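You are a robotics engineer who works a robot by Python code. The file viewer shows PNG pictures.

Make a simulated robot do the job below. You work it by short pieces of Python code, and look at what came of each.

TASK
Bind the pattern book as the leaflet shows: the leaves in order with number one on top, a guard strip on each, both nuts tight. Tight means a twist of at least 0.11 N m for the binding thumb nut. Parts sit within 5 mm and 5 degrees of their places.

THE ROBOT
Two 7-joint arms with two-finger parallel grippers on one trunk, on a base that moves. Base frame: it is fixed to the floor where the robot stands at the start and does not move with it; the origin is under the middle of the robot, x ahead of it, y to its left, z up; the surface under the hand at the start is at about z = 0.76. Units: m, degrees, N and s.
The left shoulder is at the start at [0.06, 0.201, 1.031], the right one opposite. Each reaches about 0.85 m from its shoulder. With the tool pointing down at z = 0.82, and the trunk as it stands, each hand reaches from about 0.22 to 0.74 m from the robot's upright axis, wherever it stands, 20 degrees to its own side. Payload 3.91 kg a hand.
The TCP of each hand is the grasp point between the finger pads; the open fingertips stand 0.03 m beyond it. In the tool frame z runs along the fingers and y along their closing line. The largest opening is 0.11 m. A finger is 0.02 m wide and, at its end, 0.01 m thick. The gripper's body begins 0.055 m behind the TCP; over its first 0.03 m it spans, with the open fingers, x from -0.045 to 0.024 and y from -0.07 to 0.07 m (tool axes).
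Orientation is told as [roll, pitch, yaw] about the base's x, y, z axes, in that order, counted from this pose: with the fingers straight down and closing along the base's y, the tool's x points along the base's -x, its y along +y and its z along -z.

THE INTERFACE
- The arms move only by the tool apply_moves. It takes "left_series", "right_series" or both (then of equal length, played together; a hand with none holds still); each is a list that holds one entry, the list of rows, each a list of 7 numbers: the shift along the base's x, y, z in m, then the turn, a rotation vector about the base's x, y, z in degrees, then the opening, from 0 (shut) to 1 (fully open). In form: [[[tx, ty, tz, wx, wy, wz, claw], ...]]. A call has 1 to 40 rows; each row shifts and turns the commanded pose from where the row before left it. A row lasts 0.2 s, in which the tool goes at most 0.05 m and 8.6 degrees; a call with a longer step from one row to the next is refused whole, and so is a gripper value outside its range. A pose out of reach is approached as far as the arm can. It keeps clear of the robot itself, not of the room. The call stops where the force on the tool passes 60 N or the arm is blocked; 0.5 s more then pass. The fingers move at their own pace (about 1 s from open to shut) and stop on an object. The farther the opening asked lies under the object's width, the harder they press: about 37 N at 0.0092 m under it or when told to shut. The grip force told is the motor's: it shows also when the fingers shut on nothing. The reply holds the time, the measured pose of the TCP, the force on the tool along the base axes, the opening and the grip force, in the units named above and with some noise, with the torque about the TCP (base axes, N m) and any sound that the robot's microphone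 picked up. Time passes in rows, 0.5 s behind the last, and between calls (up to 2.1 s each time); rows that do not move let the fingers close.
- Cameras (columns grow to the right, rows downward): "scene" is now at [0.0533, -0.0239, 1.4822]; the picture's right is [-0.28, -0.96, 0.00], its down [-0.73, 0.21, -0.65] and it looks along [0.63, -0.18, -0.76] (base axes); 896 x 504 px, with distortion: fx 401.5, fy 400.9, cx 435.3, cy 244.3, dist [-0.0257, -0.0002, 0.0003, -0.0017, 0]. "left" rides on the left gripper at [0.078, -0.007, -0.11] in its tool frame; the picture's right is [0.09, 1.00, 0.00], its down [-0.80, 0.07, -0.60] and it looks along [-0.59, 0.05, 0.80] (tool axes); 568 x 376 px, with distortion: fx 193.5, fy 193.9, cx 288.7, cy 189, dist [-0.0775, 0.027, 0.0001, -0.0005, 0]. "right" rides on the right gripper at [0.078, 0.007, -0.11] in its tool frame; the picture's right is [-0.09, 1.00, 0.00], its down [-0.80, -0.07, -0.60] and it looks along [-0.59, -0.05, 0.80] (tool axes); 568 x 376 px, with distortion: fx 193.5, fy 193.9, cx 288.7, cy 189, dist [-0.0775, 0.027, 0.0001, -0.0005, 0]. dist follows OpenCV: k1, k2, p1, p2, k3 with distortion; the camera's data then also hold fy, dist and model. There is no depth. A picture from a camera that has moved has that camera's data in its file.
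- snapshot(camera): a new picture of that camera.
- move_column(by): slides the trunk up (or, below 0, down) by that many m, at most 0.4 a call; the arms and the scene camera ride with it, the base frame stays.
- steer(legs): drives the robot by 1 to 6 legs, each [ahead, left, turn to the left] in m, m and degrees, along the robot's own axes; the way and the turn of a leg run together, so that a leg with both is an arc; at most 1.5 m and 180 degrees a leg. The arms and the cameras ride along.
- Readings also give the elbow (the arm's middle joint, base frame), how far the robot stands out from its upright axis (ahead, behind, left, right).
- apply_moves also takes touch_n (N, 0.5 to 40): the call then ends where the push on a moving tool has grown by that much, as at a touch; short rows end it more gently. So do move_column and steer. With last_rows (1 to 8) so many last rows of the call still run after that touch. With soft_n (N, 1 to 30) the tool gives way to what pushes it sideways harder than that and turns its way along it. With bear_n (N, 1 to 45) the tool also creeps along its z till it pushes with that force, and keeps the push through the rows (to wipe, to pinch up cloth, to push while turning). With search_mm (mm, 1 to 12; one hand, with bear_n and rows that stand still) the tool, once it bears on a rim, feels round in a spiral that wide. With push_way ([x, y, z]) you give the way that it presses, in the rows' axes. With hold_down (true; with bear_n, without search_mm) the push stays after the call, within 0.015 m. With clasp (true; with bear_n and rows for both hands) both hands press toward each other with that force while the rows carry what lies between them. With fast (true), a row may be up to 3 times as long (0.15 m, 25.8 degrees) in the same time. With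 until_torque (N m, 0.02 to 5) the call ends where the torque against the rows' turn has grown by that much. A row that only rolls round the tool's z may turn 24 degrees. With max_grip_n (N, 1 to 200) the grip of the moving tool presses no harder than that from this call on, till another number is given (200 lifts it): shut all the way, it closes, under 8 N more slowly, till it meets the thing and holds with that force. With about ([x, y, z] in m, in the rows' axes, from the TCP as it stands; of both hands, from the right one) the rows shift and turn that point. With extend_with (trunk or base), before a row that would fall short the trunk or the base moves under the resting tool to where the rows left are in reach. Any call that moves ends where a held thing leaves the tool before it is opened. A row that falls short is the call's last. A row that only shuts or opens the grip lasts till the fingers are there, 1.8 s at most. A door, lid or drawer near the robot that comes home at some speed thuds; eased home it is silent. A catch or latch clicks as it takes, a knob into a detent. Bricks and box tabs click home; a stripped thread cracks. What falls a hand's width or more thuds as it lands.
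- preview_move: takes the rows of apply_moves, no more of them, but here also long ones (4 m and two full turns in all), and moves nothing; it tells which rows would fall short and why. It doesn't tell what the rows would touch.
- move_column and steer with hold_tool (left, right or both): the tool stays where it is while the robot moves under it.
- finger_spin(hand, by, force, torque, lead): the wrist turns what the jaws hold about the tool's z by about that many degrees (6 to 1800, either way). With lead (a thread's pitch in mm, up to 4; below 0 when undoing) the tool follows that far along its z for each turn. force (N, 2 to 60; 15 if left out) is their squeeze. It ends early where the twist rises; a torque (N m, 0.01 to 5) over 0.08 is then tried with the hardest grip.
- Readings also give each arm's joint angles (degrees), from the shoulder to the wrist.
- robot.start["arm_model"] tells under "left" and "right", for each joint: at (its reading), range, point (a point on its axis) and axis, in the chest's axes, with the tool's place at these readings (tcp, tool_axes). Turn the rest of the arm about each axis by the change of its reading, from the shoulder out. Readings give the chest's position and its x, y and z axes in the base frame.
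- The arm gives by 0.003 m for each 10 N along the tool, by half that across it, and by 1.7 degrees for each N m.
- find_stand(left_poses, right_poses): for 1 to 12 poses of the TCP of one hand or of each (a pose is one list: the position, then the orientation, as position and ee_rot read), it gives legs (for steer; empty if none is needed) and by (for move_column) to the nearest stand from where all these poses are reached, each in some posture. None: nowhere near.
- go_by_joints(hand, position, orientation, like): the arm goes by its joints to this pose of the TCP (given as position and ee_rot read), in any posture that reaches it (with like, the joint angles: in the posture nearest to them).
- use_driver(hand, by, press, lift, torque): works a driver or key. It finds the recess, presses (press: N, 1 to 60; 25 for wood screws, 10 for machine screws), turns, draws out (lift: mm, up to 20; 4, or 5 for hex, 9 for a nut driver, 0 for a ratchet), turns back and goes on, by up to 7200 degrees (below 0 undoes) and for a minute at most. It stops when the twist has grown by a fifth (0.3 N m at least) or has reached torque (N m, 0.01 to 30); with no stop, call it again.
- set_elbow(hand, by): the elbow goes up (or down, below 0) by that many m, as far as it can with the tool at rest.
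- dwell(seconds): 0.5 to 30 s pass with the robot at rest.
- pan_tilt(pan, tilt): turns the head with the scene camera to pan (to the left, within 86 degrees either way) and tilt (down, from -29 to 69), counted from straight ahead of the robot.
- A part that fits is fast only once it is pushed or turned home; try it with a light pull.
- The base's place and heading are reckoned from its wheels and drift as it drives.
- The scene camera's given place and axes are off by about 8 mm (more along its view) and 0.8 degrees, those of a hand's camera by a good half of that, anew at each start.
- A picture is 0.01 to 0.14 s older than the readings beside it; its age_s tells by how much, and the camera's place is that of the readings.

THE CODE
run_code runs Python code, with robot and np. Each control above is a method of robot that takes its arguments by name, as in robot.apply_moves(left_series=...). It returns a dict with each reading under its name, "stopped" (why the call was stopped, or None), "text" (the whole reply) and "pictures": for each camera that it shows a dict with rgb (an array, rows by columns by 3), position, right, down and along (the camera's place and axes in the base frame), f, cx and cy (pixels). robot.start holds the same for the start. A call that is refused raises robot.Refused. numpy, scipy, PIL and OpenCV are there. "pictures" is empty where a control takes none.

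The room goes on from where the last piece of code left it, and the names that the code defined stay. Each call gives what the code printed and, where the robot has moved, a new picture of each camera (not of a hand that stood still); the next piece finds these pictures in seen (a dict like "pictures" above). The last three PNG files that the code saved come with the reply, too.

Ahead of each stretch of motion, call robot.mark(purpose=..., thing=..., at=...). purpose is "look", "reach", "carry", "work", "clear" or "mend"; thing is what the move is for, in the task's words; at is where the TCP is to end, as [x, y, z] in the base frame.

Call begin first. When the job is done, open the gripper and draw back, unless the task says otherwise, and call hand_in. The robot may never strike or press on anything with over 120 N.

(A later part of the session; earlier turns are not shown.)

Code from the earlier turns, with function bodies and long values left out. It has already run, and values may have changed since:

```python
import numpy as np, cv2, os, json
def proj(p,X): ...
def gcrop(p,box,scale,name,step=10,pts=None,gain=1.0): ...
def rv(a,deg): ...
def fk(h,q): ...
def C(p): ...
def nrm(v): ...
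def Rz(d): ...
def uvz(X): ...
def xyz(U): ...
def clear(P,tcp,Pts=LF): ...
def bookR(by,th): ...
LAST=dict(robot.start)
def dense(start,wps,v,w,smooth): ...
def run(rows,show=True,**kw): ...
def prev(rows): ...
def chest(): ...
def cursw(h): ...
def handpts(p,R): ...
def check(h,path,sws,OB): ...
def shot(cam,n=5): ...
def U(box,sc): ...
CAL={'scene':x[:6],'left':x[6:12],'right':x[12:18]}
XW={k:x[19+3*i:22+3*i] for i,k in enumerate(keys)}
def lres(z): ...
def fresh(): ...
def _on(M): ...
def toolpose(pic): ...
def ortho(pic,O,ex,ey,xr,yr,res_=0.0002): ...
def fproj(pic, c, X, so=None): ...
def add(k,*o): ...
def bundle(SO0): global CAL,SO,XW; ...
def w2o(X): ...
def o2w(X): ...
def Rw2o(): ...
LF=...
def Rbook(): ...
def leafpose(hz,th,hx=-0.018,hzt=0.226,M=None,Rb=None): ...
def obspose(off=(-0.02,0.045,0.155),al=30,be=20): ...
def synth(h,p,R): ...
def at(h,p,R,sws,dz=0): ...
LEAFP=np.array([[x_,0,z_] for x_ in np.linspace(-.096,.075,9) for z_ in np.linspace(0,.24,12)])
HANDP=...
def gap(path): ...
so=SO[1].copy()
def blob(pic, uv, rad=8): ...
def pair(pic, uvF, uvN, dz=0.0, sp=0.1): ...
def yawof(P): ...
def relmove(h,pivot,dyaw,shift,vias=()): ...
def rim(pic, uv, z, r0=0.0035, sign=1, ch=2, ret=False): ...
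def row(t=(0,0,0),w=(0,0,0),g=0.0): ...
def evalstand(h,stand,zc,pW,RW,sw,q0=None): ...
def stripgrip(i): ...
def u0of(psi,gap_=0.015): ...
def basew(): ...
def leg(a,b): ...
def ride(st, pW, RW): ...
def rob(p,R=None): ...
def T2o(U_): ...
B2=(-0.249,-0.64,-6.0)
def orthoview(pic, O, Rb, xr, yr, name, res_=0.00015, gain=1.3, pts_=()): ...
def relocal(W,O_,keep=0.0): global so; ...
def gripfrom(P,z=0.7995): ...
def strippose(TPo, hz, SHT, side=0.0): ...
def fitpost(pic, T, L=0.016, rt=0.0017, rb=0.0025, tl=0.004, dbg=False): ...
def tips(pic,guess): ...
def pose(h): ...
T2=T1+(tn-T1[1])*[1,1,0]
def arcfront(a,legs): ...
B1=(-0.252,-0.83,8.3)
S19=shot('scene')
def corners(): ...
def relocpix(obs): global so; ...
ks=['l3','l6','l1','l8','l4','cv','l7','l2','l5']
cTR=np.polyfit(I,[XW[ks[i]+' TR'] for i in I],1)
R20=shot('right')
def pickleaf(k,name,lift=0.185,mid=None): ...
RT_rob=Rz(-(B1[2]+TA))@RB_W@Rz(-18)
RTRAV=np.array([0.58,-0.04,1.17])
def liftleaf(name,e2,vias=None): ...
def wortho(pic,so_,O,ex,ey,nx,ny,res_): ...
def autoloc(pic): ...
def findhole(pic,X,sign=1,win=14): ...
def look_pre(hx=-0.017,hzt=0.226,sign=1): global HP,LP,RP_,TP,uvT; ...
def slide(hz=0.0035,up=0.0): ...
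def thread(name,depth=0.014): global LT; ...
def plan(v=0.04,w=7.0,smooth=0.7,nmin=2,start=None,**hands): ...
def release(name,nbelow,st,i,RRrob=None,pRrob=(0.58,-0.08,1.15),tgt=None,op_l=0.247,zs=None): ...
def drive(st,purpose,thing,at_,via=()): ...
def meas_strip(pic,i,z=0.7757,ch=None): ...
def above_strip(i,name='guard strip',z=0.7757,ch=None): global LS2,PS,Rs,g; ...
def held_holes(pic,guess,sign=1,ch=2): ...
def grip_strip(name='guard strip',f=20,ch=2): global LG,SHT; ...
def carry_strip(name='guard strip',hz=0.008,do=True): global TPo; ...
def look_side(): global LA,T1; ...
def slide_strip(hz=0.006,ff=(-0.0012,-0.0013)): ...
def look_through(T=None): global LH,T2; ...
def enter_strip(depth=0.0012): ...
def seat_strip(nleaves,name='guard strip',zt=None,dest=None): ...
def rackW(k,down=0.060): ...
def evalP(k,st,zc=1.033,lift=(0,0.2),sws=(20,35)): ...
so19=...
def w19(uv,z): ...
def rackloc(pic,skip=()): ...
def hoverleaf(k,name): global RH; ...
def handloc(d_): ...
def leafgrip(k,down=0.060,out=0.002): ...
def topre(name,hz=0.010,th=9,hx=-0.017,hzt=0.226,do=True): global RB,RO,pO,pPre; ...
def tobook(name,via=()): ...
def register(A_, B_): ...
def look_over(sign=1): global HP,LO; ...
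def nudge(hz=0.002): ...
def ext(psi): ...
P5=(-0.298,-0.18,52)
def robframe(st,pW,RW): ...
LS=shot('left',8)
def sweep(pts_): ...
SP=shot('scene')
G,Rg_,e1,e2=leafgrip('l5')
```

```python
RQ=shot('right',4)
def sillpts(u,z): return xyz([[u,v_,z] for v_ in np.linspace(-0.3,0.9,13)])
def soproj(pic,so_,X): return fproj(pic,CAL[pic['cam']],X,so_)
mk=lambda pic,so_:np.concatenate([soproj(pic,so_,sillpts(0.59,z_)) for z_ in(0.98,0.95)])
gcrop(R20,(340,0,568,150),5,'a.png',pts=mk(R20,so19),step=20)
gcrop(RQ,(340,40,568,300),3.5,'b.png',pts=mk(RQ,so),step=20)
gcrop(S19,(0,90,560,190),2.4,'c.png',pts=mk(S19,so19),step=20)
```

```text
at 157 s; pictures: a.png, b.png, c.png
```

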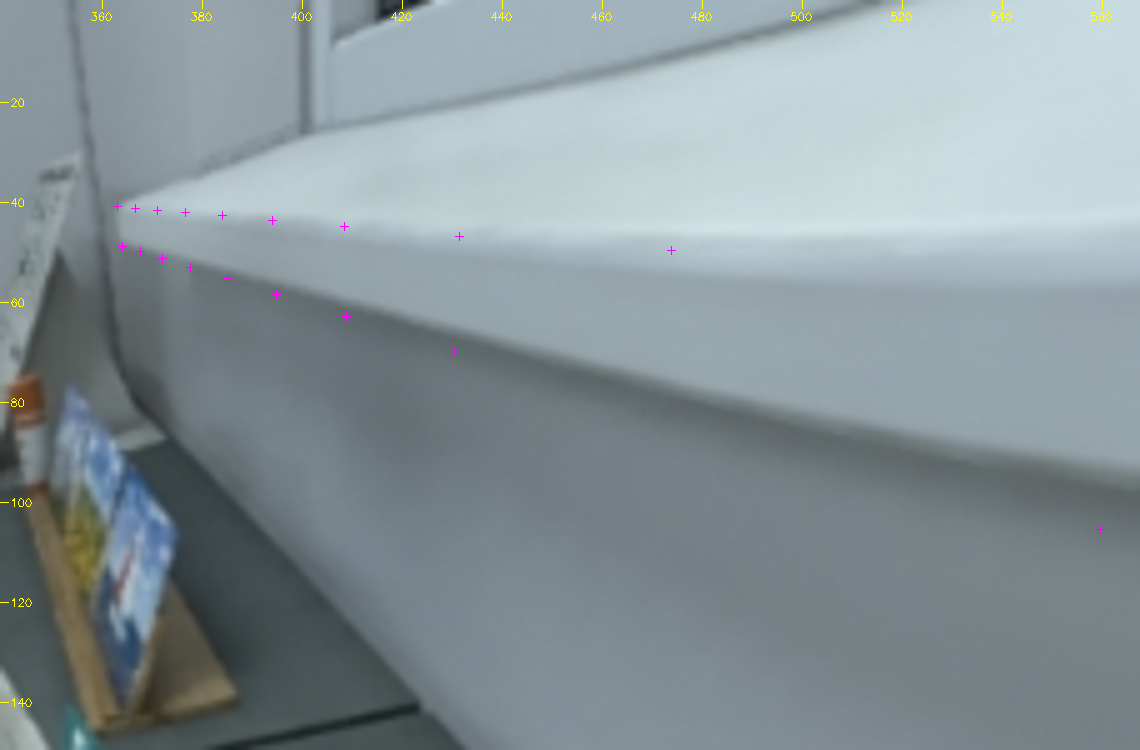

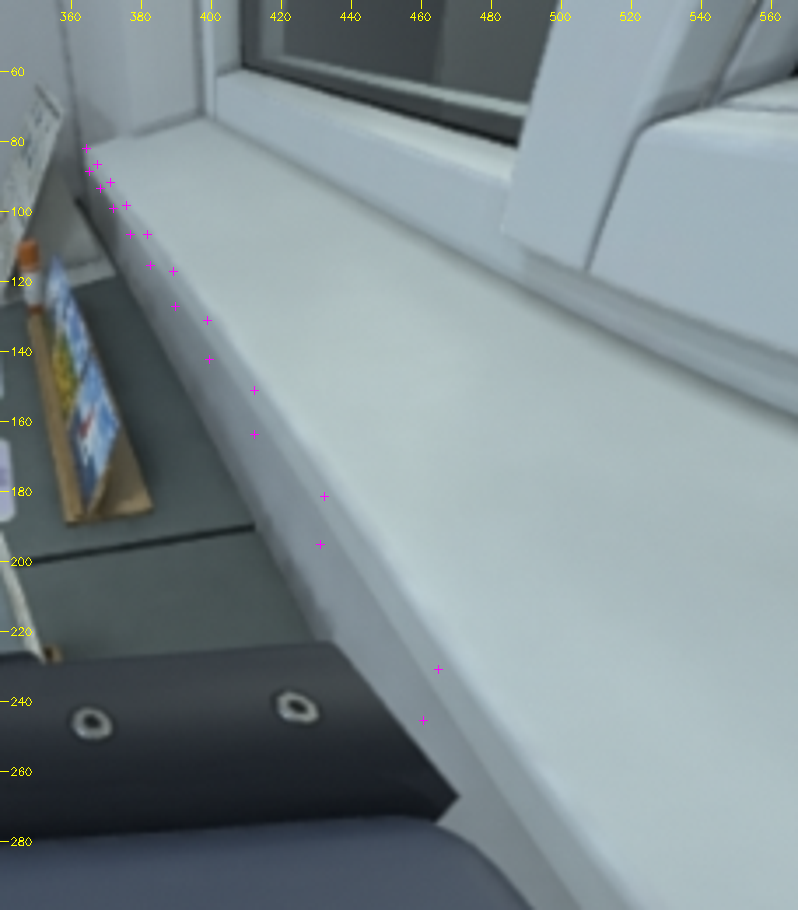

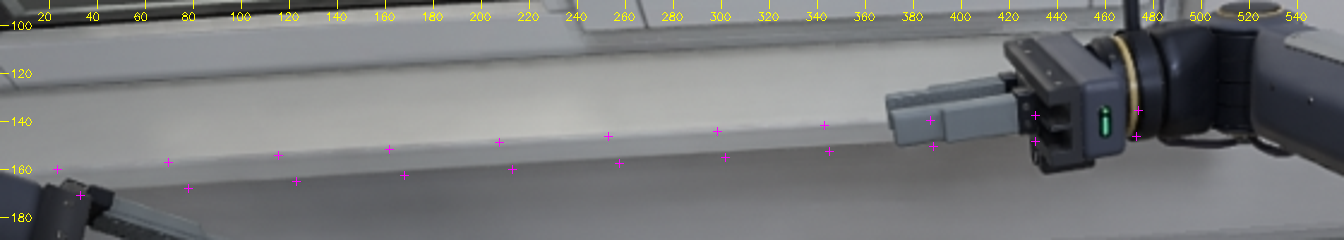

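```python
SILL=np.array([[0.59,v_,z_] for v_ in np.linspace(-0.42,0.3,73) for z_ in(0.955,0.968,0.982)])
Pg=G+0.045*e1
rows,path=plan(v=0.035,right=[(Pg+[-0.02,0,0.13],Rg_,0.19),(Pg,Rg_,0.19)])
check('right',path,(25,),w2o(xyz(SILL)));check('right',path,(25,),w2o(xyz(LF)));t=prev(rows)
robot.mark(purpose='reach',thing='leaf 5',at=list(map(float,G)))
r=run(rows);RH=shot('right')
hb=U((170,40),5);gcrop(RH,(170,40,440,240),5,'b.png',step=20,pts=proj(C(RH),w2o([XW[k] for k in corners()])))
```

```text
right sw 25 clear [0.304 0.284 0.056 0.036 0.047] err 0.0 qmin [58. 39. 14. 32. 59. 90. 73.] qmax [63. 75. 17. 55. 64. 95. 90.]
  right sw 25 clear [0.098 0.078 0.103 0.243 0.297] err 0.0 qmin [58. 39. 14. 32. 59. 90. 73.] qmax [63. 75. 17. 55. 64. 95. 90.]
preview: every row is in reach
t 160.0 stopped: None base [0.0501, -0.1346, 43.1] chest z 1.0344
  l [0.1889, 0.5154, 1.099] [-21.1, 31.4, 120.9] F [-0.5, -0.2, -0.3] T [-0.02, 0.01, -0.02] op 0.1084 0.0 q [19.7, 29.6, -8.0, 56.9, 23.3, 87.1, 54.6] elb [-0.0364, 0.2726, 1.2922]
  r [0.8109, -0.1696, 0.8574] [-89.9, 75.1, -179.0] F [0.2, -0.4, 0.2] T [0.01, -0.01, -0.01] op 0.0211 0.0 q [59.4, 73.4, 5.4, 33.5, 66.9, 97.0, 71.4] elb [0.5541, -0.341, 1.0287]
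  >> right joints allow a turn about the tool's z of: [100.0, -250.0]
at 160 s; pictures: scene, right, b.png
```

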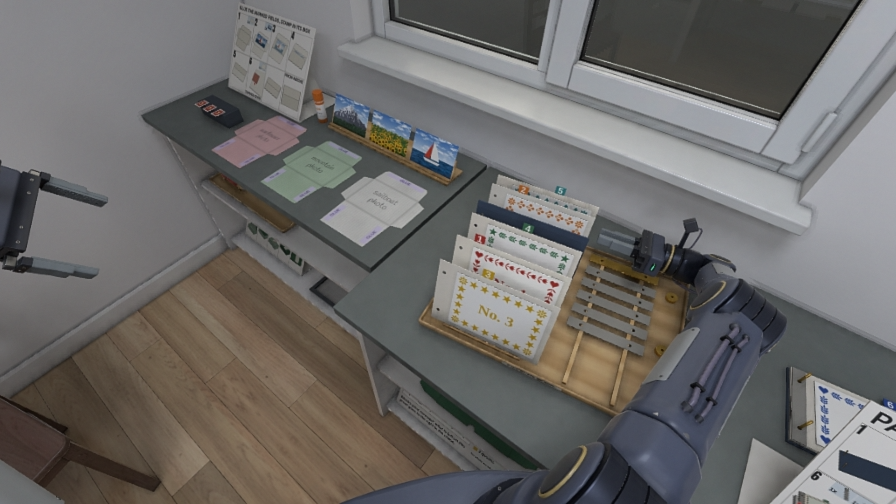

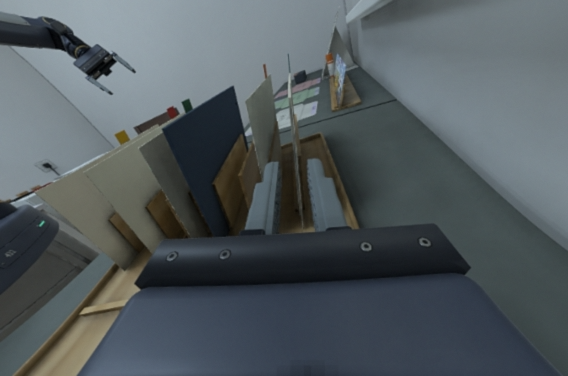

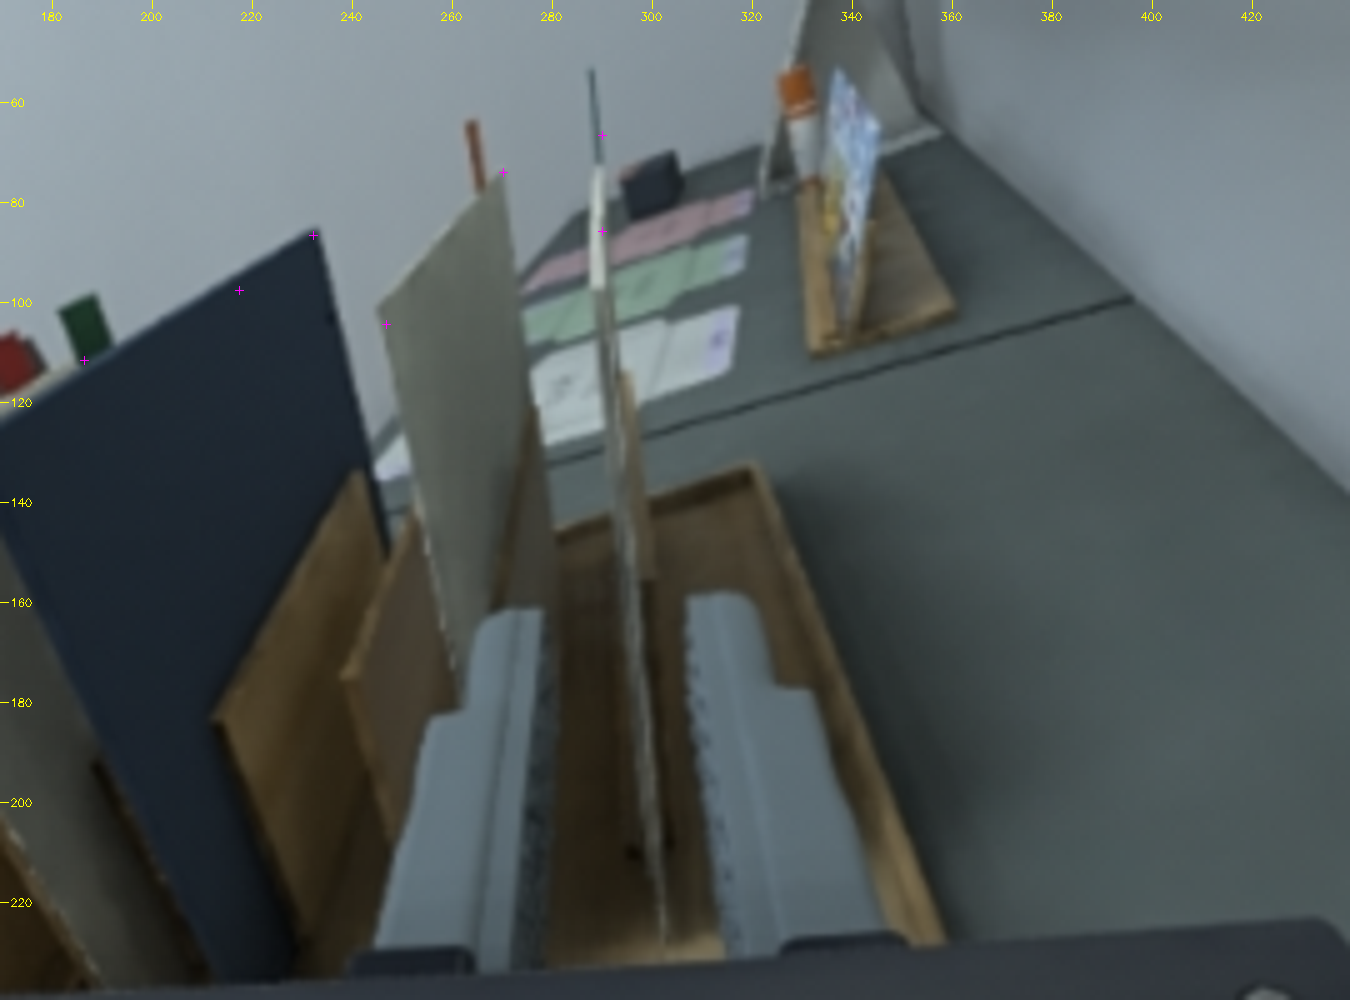

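```python
def slidein(name):
    r=run({'right':[row(-0.012*e1,g=.18),row(-0.02*e1,g=.18),row(-0.0125*e1,g=.17),row(g=.17),row(g=0.0)]})
    assert r['stopped'] is None and r['right_grasp_force']>20 and r['right_opening']>0.0008;return r
r=slidein('leaf 5')
def farlift(front,do=False,name=''):
    p,R=pose('right');n_=np.cross(e1,e2);hz=nrm(-n_*[1,1,0]);pe,Re=rob(RTRAV,RT_rob)
    Ru=rv(e1,-7)@R if (rv(e1,-7)@R)[2,0]>R[2,0] else rv(e1,7)@R
    wp=[(p+0.045*e2,R,0.0),(p+0.045*e2+[0,0,0.085],Ru,0.0),(p+0.045*e2+[0,0,0.165],Ru,0.0),(pe,Re,0.0)]
    rows,path=plan(v=0.035,right=wp,smooth=0.5)
    check('right',path,(20,),w2o(xyz(SILL)));check('right',path,(20,),w2o(xyz(LF)))
    path['left']=tuple(np.array([x_]*len(path['right'][0])) for x_ in pose('left'));print('gap',gap(path).min())
    for p_,R_ in list(zip(*path['right']))[:12]:
        b_=p_+R_@[-0.093,0,0.12];t_=p_+R_@[0.06,0,0.12];TRf=w2o(cTR[1]+ks.index(front)*cTR[0])
        print('bottom z %.3f behind front leaf %.3f, before own slot %.3f; top u %.3f'%(b_[2],-(b_-TRf)@n_,(b_-p)@n_,uvz(o2w(t_))[0]))
    t=prev(rows);return rows
rows=farlift('l2')
```

```text
t 162.2 stopped: None base [0.0501, -0.1346, 43.1] chest z 1.0344
  l [0.1888, 0.5155, 1.099] [-21.1, 31.4, 120.9] F [0.8, 0.2, -0.7] T [0.04, 0.02, -0.02] op 0.1084 0.0 q [19.7, 29.6, -8.0, 56.9, 23.3, 87.1, 54.6] elb [-0.0364, 0.2726, 1.2922]
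  r [0.8107, -0.1236, 0.8586] [-90.6, 75.3, -179.6] F [-0.3, -0.1, -0.1] T [-0.06, 0.01, -0.01] op 0.0021 37.6 q [55.8, 72.1, 6.2, 38.7, 67.4, 91.8, 69.0] elb [0.5595, -0.3239, 1.0394]
  >> right joints allow a turn about the tool's z of: [100.0, -240.0]
  right sw 20 clear [0.302 0.282 0.04  0.02  0.032] err 0.0 qmin [-3. 32. -2. 38. 61. 80. 69.] qmax [ 56.  73.   9.  74.  68.  91. 148.]
  right sw 20 clear [0.13  0.11  0.135 0.288 0.347] err 0.0 qmin [-3. 32. -2. 38. 61. 80. 69.] qmax [ 56.  73.   9.  74.  68.  91. 148.]
gap 0.172
bottom z 0.769 behind front leaf 0.032, before own slot 0.000; top u 0.449
bottom z 0.782 behind front leaf 0.032, before own slot 0.000; top u 0.452
bottom z 0.807 behind front leaf 0.032, before own slot 0.001; top u 0.457
bottom z 0.839 behind front leaf 0.029, before own slot 0.003; top u 0.458
bottom z 0.871 behind front leaf 0.025, before own slot 0.007; top u 0.455
bottom z 0.903 behind front leaf 0.020, before own slot 0.013; top u 0.453
bottom z 0.936 behind front leaf 0.012, before own slot 0.020; top u 0.453
bottom z 0.965 behind front leaf 0.001, before own slot 0.031; top u 0.450
bottom z 0.978 behind front leaf -0.023, before own slot 0.056; top u 0.432
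bottom z 0.983 behind front leaf -0.055, before own slot 0.087; top u 0.406
bottom z 0.988 behind front leaf -0.087, before own slot 0.119; top u 0.380
bottom z 0.995 behind front leaf -0.119, before own slot 0.151; top u 0.353
preview: every row is in reach
at 162 s; pictures: scene, right
```

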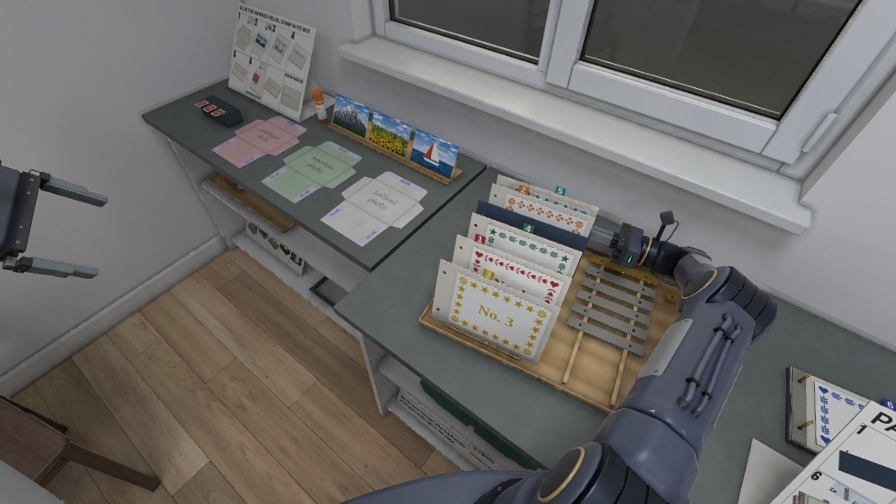

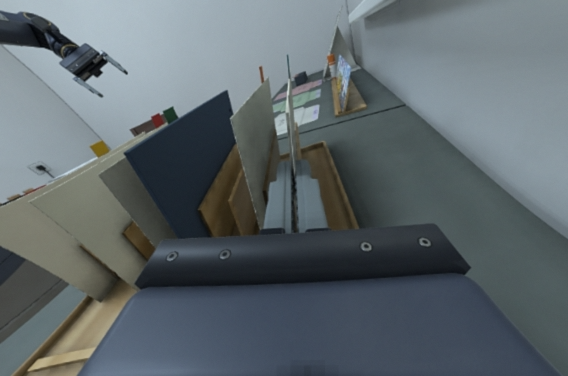

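```python
robot.mark(purpose='carry',thing='leaf 5',at=list(map(float,rob(RTRAV)[0])))
r=run(rows)
for via in([(-0.325,-0.50,30)],[(-0.34,-0.45,25)],[(-0.33,-0.33,25)],[(-0.32,-0.36,36),(-0.31,-0.58,22)],[(-0.32,-0.28,20)]):
    P_=[basew()]+via+[B1];print(via,arcfront(basew(),[leg(a_,b_) for a_,b_ in zip(P_[:-1],P_[1:])]),sweep(P_))
```

```text
t 167.3 stopped: None base [0.0501, -0.1346, 43.1] chest z 1.0349
  l [0.1882, 0.5175, 1.0979] [-21.0, 31.6, 120.9] F [-0.2, 0.7, 0.3] T [0.04, 0.0, -0.02] op 0.1084 0.0 q [19.7, 29.5, -8.0, 57.0, 23.3, 87.1, 54.5] elb [-0.0363, 0.2719, 1.2923]
  r [0.5039, 0.2328, 1.1685] [-80.8, 18.0, -134.9] F [-0.9, -0.7, -0.4] T [-0.04, -0.07, 0.01] op 0.0021 36.3 q [3.9, 40.1, 10.0, 66.2, 56.7, 76.5, 150.4] elb [0.4602, -0.1673, 1.2745]
  >> right joints allow a turn about the tool's z of: [20.0, -360.0]
[(-0.325, -0.5, 30)] (np.float64(0.0215), array([-0.252, -0.83 ,  8.3  ])) 0.081
[(-0.34, -0.45, 25)] (np.float64(0.0189), array([-0.252, -0.83 ,  8.3  ])) 0.081
[(-0.33, -0.33, 25)] (np.float64(0.0182), array([-0.252, -0.83 ,  8.3  ])) 0.081
[(-0.32, -0.36, 36), (-0.31, -0.58, 22)] (np.float64(0.017), array([-0.252, -0.83 ,  8.3  ])) 0.08
[(-0.32, -0.28, 20)] (np.float64(0.0174), array([-0.252, -0.83 ,  8.3  ])) 0.081
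at 167 s; pictures: scene, right
```

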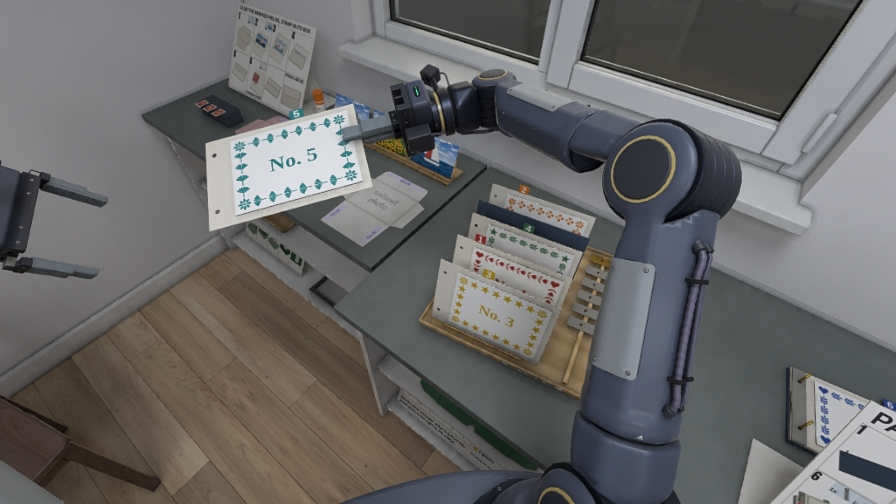

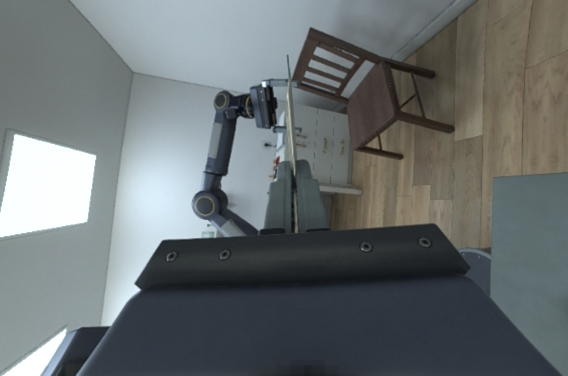

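```python
tobook('leaf 5',via=[(-0.338,-0.42,25)]);r=topre('leaf 5');look_pre()
```

```text
[[-0.184, -0.162, -27.067], [-0.035, -0.419, -16.7]] (np.float64(0.0183), array([-0.252, -0.83 ,  8.3  ]))
t 171.5 stopped: None base [-0.0056, -0.7773, -0.3] chest z 1.0358
  l [0.5428, -0.4036, 1.0989] [-21.0, 31.6, 77.4] F [-0.6, 0.7, 0.7] T [0.01, 0.03, 0.05] op 0.1084 0.1 q [19.7, 29.5, -8.0, 57.0, 23.3, 87.1, 54.5] elb [0.2083, -0.4238, 1.2932]
  r [0.5748, -0.8267, 1.1697] [-80.7, 17.9, -178.3] F [-0.2, 0.1, -0.1] T [-0.04, 0.01, -0.02] op 0.0021 36.9 q [3.9, 40.1, 10.0, 66.2, 56.6, 76.6, 150.4] elb [0.2714, -1.0856, 1.2703]
[-0.2501 -0.8238  8.6672]
15 patches
base [-0.2531 -0.8277  8.1441] moved by [-0.003  -0.0039 -0.5231] res [ 0.  -0.  -0.1  0.   0.  -0.   0.  -0.1 -0.  -0.   0.1  0.  -0.  -0.   0.  -0.   0.   0.  -0.1  0.1  0.  -0.   0.1 -0.  -0.1  0.1  0.   0.  -0.   0. ]
gap 0.065
  left sw 15 clear [0.147 0.127 0.035 0.08  0.072] err 0.0 qmin [16. 30. -8. 39. 23. 63. 53.] qmax [19. 66. -4. 57. 25. 87. 60.]
  right sw 20 clear [0.075 0.055 0.065 0.128 0.119] err 0.0 qmin [ -2.  40.  -2.  26.  61.  80. 148.] qmax [  8.  89.   0.  66.  64.  84. 159.]
preview: every row is in reach
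leaf to leaflet 0.058
t 175.2 stopped: None base [-0.0056, -0.7771, -0.3] chest z 1.0354
  l [0.68, -0.5084, 0.8381] [-21.0, 31.6, 77.4] F [0.1, 0.0, -0.3] T [-0.02, 0.0, 0.01] op 0.1084 0.1 q [16.2, 65.7, -4.9, 43.9, 25.5, 63.0, 52.8] elb [0.3483, -0.4508, 1.1345]
  r [0.6688, -0.8242, 0.853] [-81.0, -0.1, 179.0] F [-0.2, 0.0, 0.1] T [-0.02, 0.01, 0.01] op 0.0021 36.8 q [10.1, 87.6, 6.6, 28.8, 54.1, 82.0, 153.8] elb [0.382, -1.0437, 1.0263]
  >> left joints allow a turn about the tool's z of: [240.0, -130.0]
  >> right joints allow a turn about the tool's z of: [20.0, -330.0]
14.620003741931288 27.112905853072693
tips [[0.7074, -0.5756, 0.8084], [0.6074, -0.5737, 0.8084]] -1.12 holes [[0.7057, -0.601, 0.815], [0.6057, -0.5987, 0.815]] -1.27 rim [(np.float64(3.47), np.float64(0.11)), (np.float64(3.56), np.float64(0.1))] in tool [[0.0325, 0.0012, 0.228], [-0.0675, 0.0011, 0.2283]]
at 175 s; pictures: scene, right, left, a.png, b.png
```

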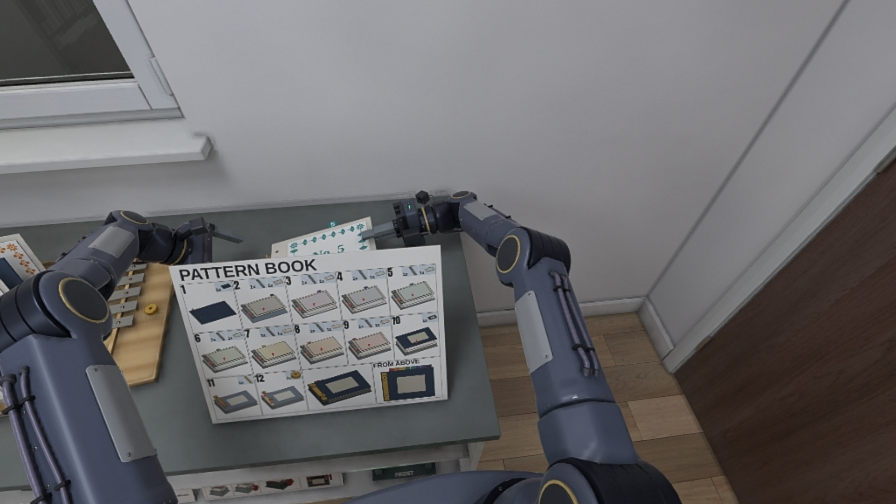

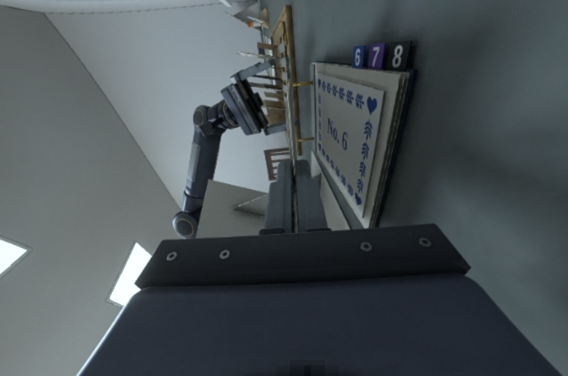

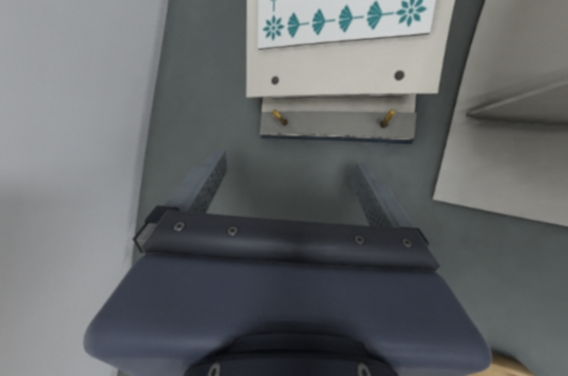

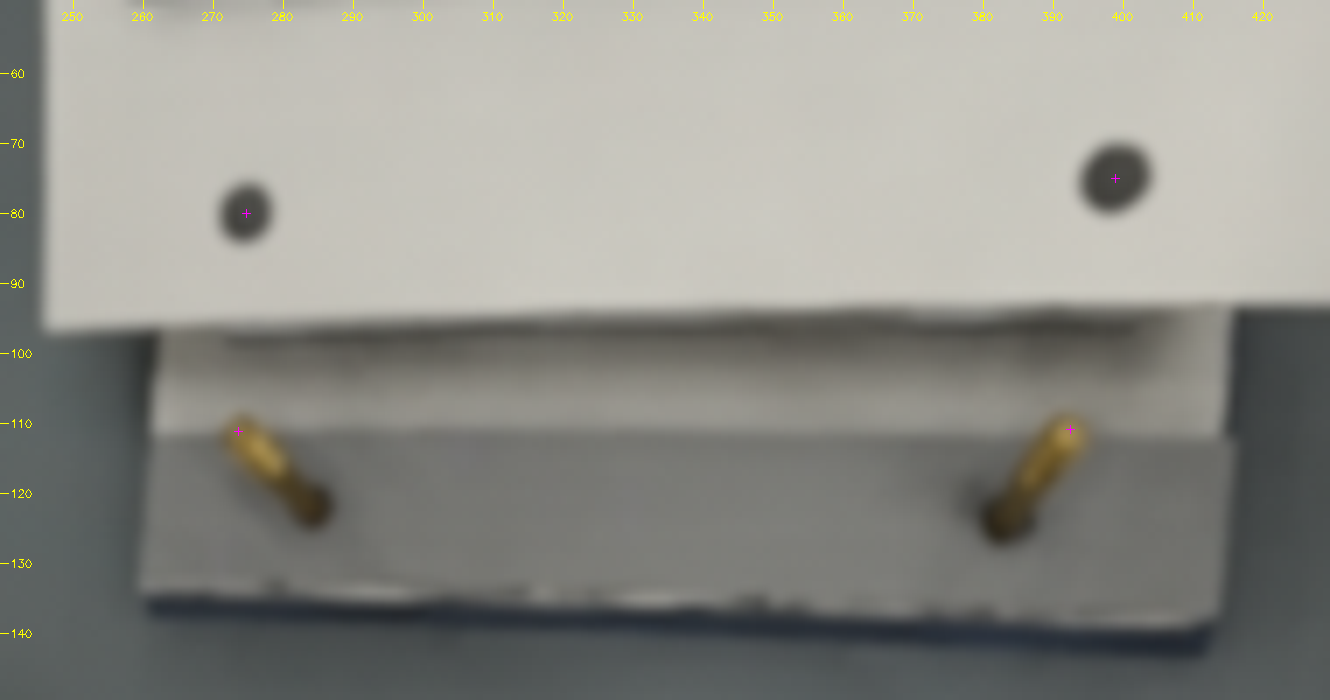

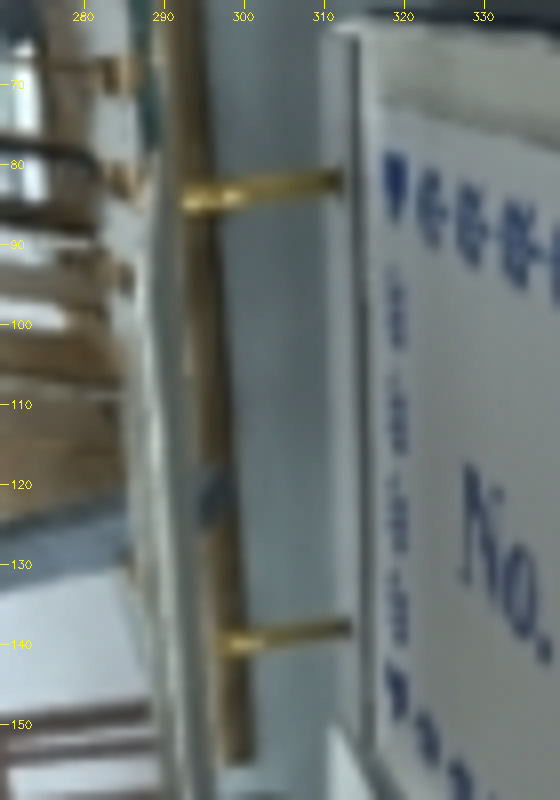

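```python
r=slide(0.0035,0.0005);look_over()
```

```text
t 176.3 stopped: None base [-0.0056, -0.7771, -0.3] chest z 1.0354
  l [0.68, -0.5081, 0.8379] [-21.0, 31.6, 77.4] F [0.9, -0.9, -0.2] T [-0.01, -0.02, -0.01] op 0.1084 0.0 q [16.2, 65.7, -4.9, 43.9, 25.5, 63.0, 52.7] elb [0.3483, -0.4508, 1.1345]
  r [0.6706, -0.7986, 0.8497] [-81.0, -0.1, 179.0] F [-0.9, -0.3, -1.0] T [-0.04, -0.01, -0.02] op 0.0021 36.6 q [8.1, 89.3, 7.1, 27.3, 54.4, 80.3, 154.6] elb [0.3868, -1.0297, 1.0199]
  >> right joints allow a turn about the tool's z of: [10.0, -330.0]
cam moved [ 0.1  0.3 -0.2]
background shift mm [[0.01, 0.25, 0.0], [-0.31, 0.19, 0.0], [0.05, -0.04, 0.0]]
holes - tips mm [[0.91, -1.32, 3.75], [0.92, -1.08, 3.75]] rim [(np.float64(3.3), np.float64(0.12)), (np.float64(3.43), np.float64(0.11))]
at 176 s; pictures: scene, right, a.png
```

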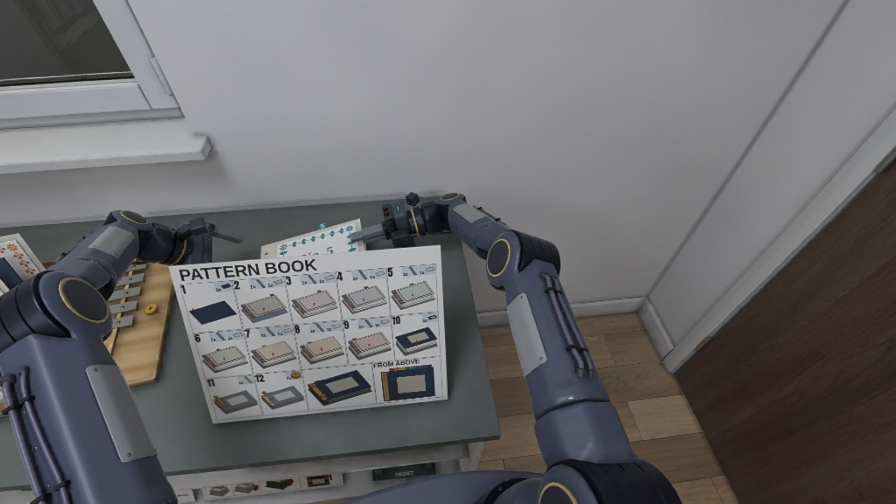

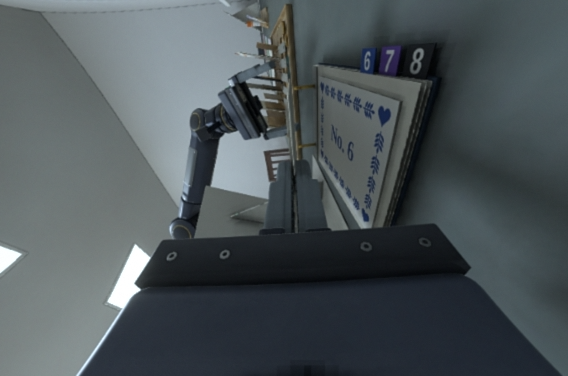

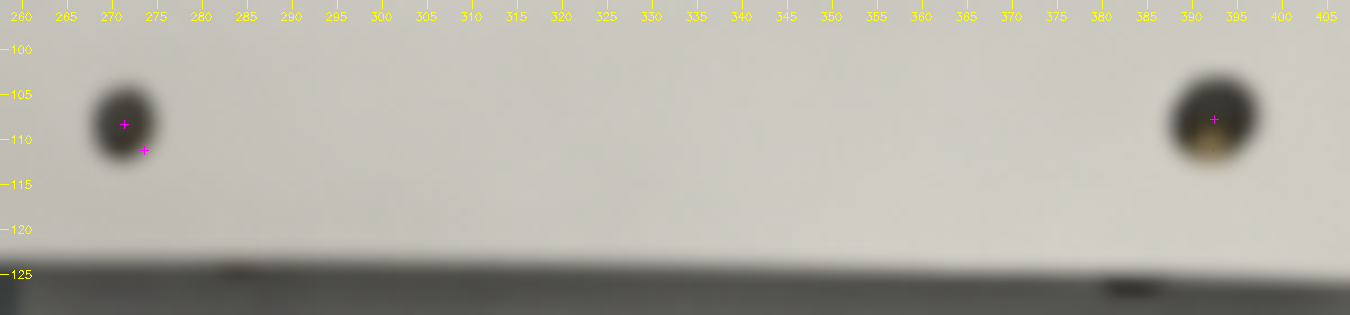

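```python
r=thread('leaf 5',0.013)
```

```text
t 177.6 stopped: None base [-0.0056, -0.7771, -0.3] chest z 1.0354
  l [0.68, -0.5081, 0.8379] [-21.0, 31.6, 77.4] F [-0.4, -0.2, 0.0] T [-0.01, -0.03, -0.03] op 0.1084 0.0 q [16.2, 65.7, -4.9, 43.9, 25.5, 63.0, 52.7] elb [0.3483, -0.4508, 1.1345]
  r [0.6696, -0.798, 0.8335] [-81.0, -0.1, 179.0] F [0.1, 1.0, -0.1] T [-0.08, -0.01, 0.01] op 0.0021 37.4 q [8.3, 91.9, 7.1, 24.9, 54.2, 80.7, 154.2] elb [0.3847, -1.024, 1.0093]
  >> right joints allow a turn about the tool's z of: [10.0, -330.0]
at 178 s; pictures: scene, right, a.png
```

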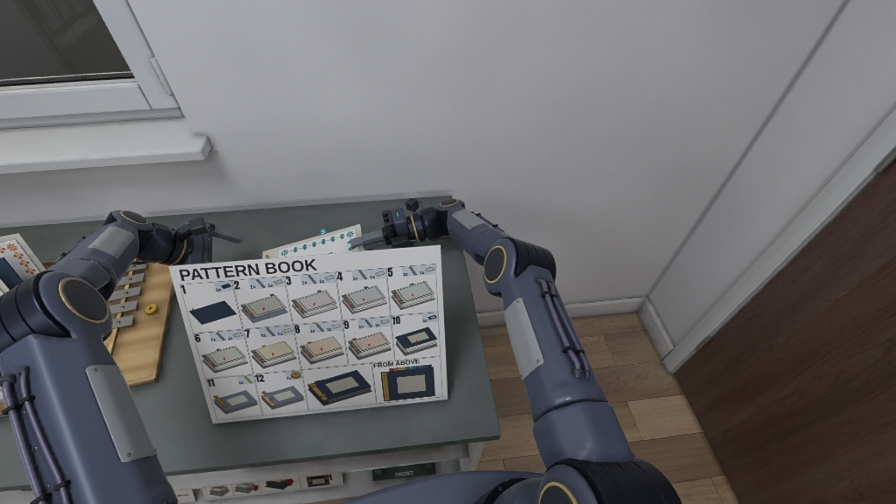

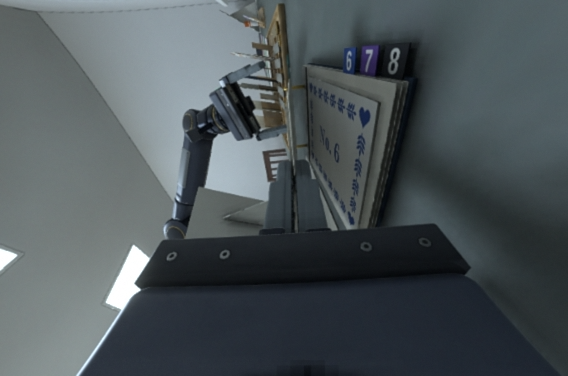

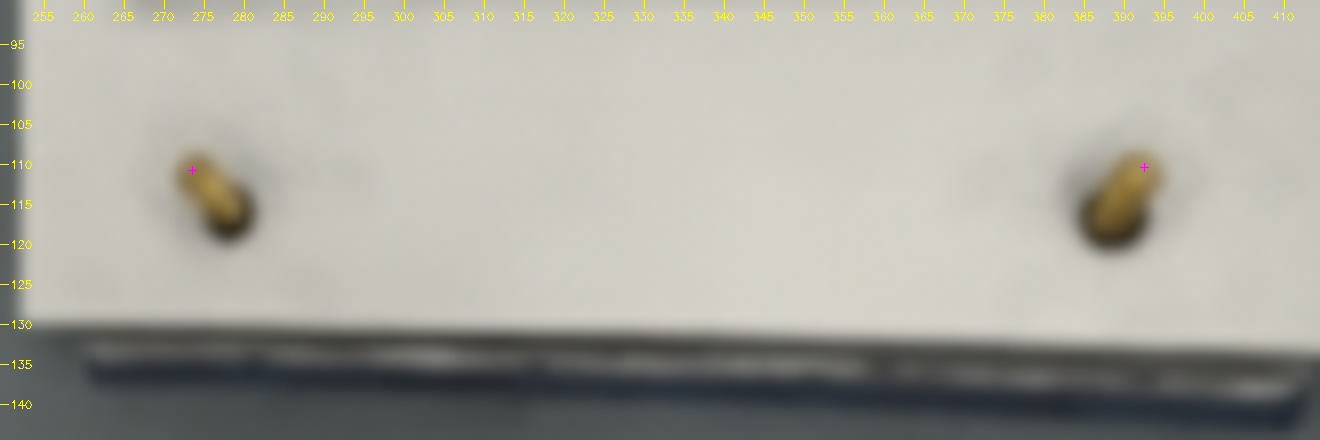

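```python
def tostrip(name,nbelow,i,st=None,**kw):
    global LS
    st=B2 if st is None else st
    r=release(name,nbelow,st,i,**kw)
    r=drive(st,'reach','guard strip',w2o(stripgrip(i)));assert r['stopped'] is None
    autoloc(shot('scene'));LS=shot('left',8);above_strip(i)
tostrip('leaf 5',3,4,pRrob=(0.56,-0.06,1.15))
```

```text
left sw 12 clear [0.144 0.124 0.033 0.084 0.094] err 0.0 qmin [ 15.  36.  -9.  43. -13.  64.  52.] qmax [29. 66. -8. 67. 28. 70. 75.]
  right sw 20 clear [0.079 0.059 0.074 0.093 0.1  ] err 0.0 qmin [ 1. 41. -1. 23. 60. 84. 81.] qmax [ 10.  91.   0.  73.  71.  86. 154.]
preview: every row is in reach
t 184.6 stopped: None base [-0.0056, -0.7771, -0.3] chest z 1.0358
  l [0.4738, -0.2531, 0.9251] [0.0, -0.3, 105.6] F [0.4, 0.0, -1.0] T [0.0, 0.0, 0.02] op 0.0275 0.1 q [15.8, 38.4, -30.8, 68.2, 3.2, 64.4, 66.0] elb [0.2563, -0.4358, 1.2656]
  r [0.5548, -0.8367, 1.1516] [-90.2, 75.3, -179.0] F [0.2, 0.0, -0.4] T [0.01, 0.01, 0.01] op 0.0205 0.0 q [14.7, 42.3, 22.2, 73.2, 57.7, 76.4, 85.7] elb [0.2688, -1.1203, 1.252]
  >> left joints allow a turn about the tool's z of: [260.0, -130.0]
  >> right joints allow a turn about the tool's z of: [90.0, -320.0]
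[[0.008, 0.188, -14.144]] (np.float64(0.0127), array([-0.249, -0.64 , -6.   ]))
t 186.5 stopped: None base [0.02, -0.5939, -14.4] chest z 1.0358
  l [0.6171, -0.2005, 0.9239] [0.1, -0.3, 91.7] F [1.1, 0.2, 0.4] T [-0.03, -0.02, 0.05] op 0.0275 0.1 q [15.8, 38.4, -30.8, 68.2, 3.2, 64.4, 66.0] elb [0.3625, -0.3243, 1.2622]
  r [0.5549, -0.7855, 1.1519] [-90.1, 75.3, 167.1] F [-0.9, 0.6, 0.5] T [0.02, 0.03, -0.01] op 0.0205 0.0 q [14.7, 42.3, 22.2, 73.2, 57.7, 76.3, 85.7] elb [0.2096, -0.9936, 1.2512]
[-0.2547 -0.6425 -5.9559]
15 patches
base [-0.2541 -0.6419 -6.1169] moved by [ 0.0006  0.0006 -0.161 ] res [-0.2  0.  -0.  -0.1  0.  -0.1 -0.2 -0.1 -0.  -0.   0.  -0.  -0.1  0.   0.1  0.   0.1 -0.  -0.   0.1  0.   0.   0.2 -0.  -0.   0.   0.1  0.   0.2  0. ]
strip [[0.6165, -0.1655, 0.7757], [0.6188, -0.266, 0.7757]] len 0.1005 yaw 91.3 vs model mm [[-1.4, 0.0], [-1.5, -0.5]]
t 188.2 stopped: None base [0.0199, -0.5941, -14.4] chest z 1.0358
  l [0.6156, -0.1964, 0.8163] [0.1, -0.3, 91.7] F [1.1, -0.2, 0.3] T [0.01, 0.02, -0.03] op 0.0275 0.0 q [21.4, 48.3, -28.3, 70.5, 6.4, 51.8, 63.7] elb [0.3968, -0.3155, 1.2159]
  r [0.5547, -0.786, 1.1518] [-90.1, 75.3, 167.1] F [0.4, -1.2, 0.3] T [0.02, 0.01, 0.0] op 0.0205 0.0 q [14.7, 42.3, 22.2, 73.2, 57.7, 76.3, 85.7] elb [0.2096, -0.9936, 1.2512]
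  >> left joints allow a turn about the tool's z of: [270.0, -130.0]
strip [[0.6167, -0.1659, 0.7757], [0.6192, -0.2657, 0.7757]] len 0.0998 yaw 91.42 vs model mm [[-1.2, -0.4], [-1.2, -0.2]]
left to go mm [  1.1   0.7 -16.8] deg [-0.13  0.   -0.21]
at 188 s; pictures: scene, right, left, a.png
```

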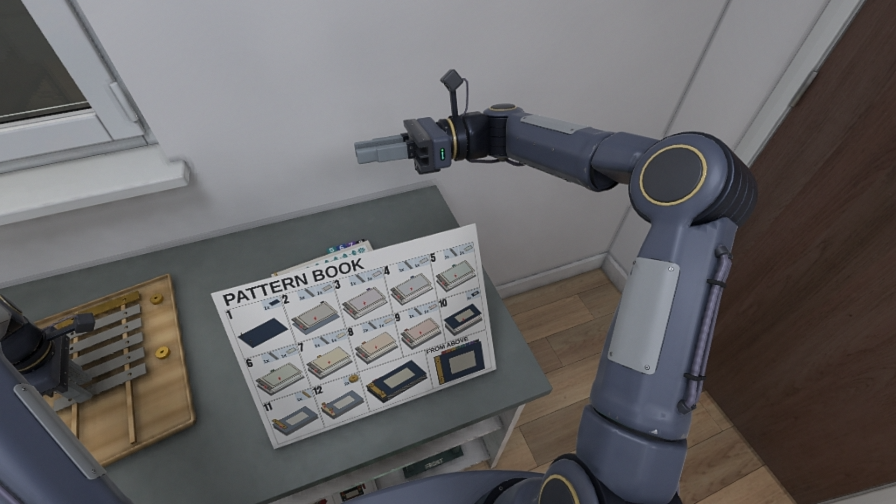

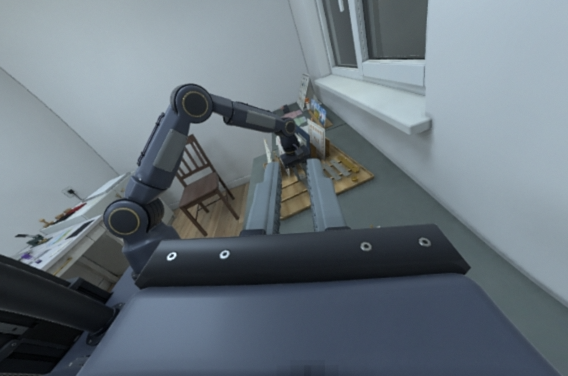

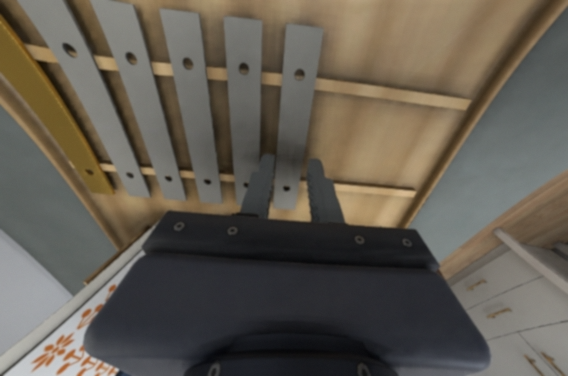

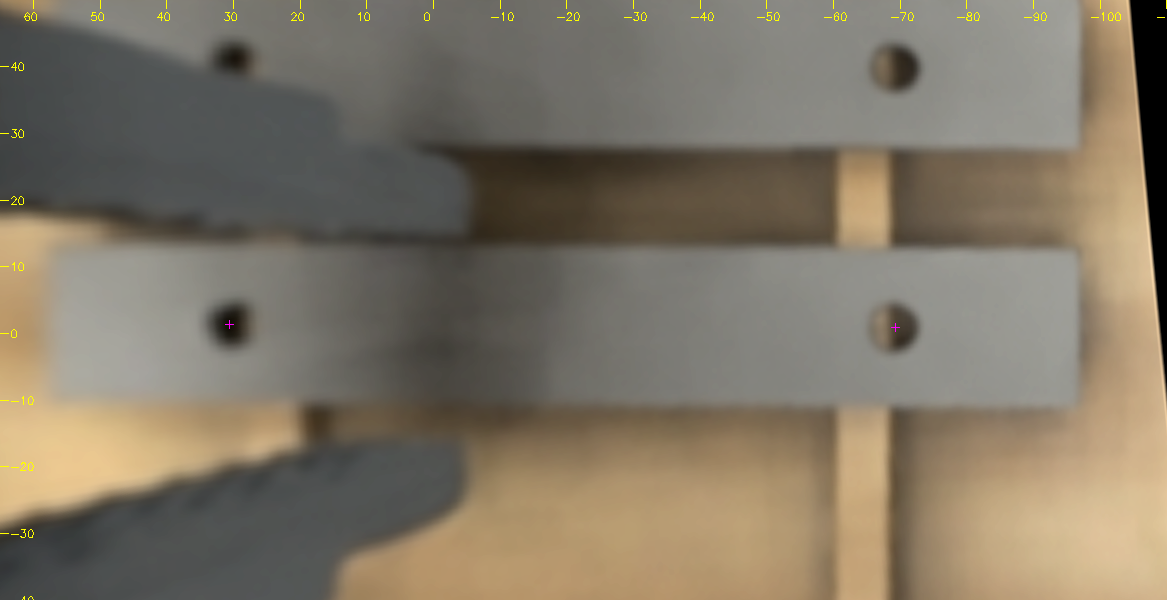

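```python
grip_strip();r=carry_strip();look_side();print(cursw('right'))
```

```text
t 190.4 stopped: None base [0.0199, -0.5941, -14.4] chest z 1.0359
  l [0.6181, -0.1954, 0.7998] [-0.2, 0.1, 91.1] F [0.5, -0.3, 2.3] T [0.05, 0.03, 0.02] op 0.023 17.5 q [22.8, 50.2, -27.4, 69.8, 7.1, 50.3, 62.5] elb [0.4033, -0.3126, 1.2037]
  r [0.5556, -0.7858, 1.1524] [-90.3, 75.3, 167.0] F [-0.8, -0.6, 0.3] T [0.0, -0.06, 0.0] op 0.0205 0.0 q [14.7, 42.3, 22.2, 73.2, 57.7, 76.4, 85.7] elb [0.2096, -0.9936, 1.2512]
  >> left joints allow a turn about the tool's z of: [270.0, -130.0]
rim [([287.1, 199.0], np.float64(2.97), np.float64(0.08)), ([301.7, 77.2], np.float64(3.76), np.float64(0.04))]
holes in tool [[-0.0309, -0.0001, 0.0245], [0.0691, 0.0001, 0.0247]]
  left sw 10 clear [0.157 0.137 0.054 0.087 0.072] err 0.0 qmin [ -3.  43. -13.  62. -13.  51.  15.] qmax [ 33.  58.  -8.  74. -12.  59.  74.]
preview: every row is in reach
t 194.7 stopped: None base [0.0199, -0.5941, -14.4] chest z 1.0358
  l [0.6772, -0.511, 0.8386] [0.2, 0.0, -1.0] F [-1.4, 0.3, -0.2] T [0.03, -0.02, -0.02] op 0.023 18.3 q [-1.3, 58.0, -9.5, 62.7, -14.1, 59.0, 16.6] elb [0.4238, -0.4319, 1.2071]
  r [0.5547, -0.787, 1.1522] [-90.4, 75.3, 166.9] F [-0.4, -1.0, -0.3] T [0.0, -0.03, -0.01] op 0.0205 0.0 q [14.8, 42.2, 22.2, 73.3, 57.8, 76.3, 85.7] elb [0.2096, -0.9936, 1.2512]
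  >> left joints allow a turn about the tool's z of: [210.0, -180.0]
tips [[0.7078, -0.5737, 0.8079], [0.6078, -0.5714, 0.8079]] -1.3 vs model mm [[0.2, -1.0, 0.0], [0.6, -1.0, 0.0]]
35.78846046302097
at 195 s; pictures: scene, left, a.png
```

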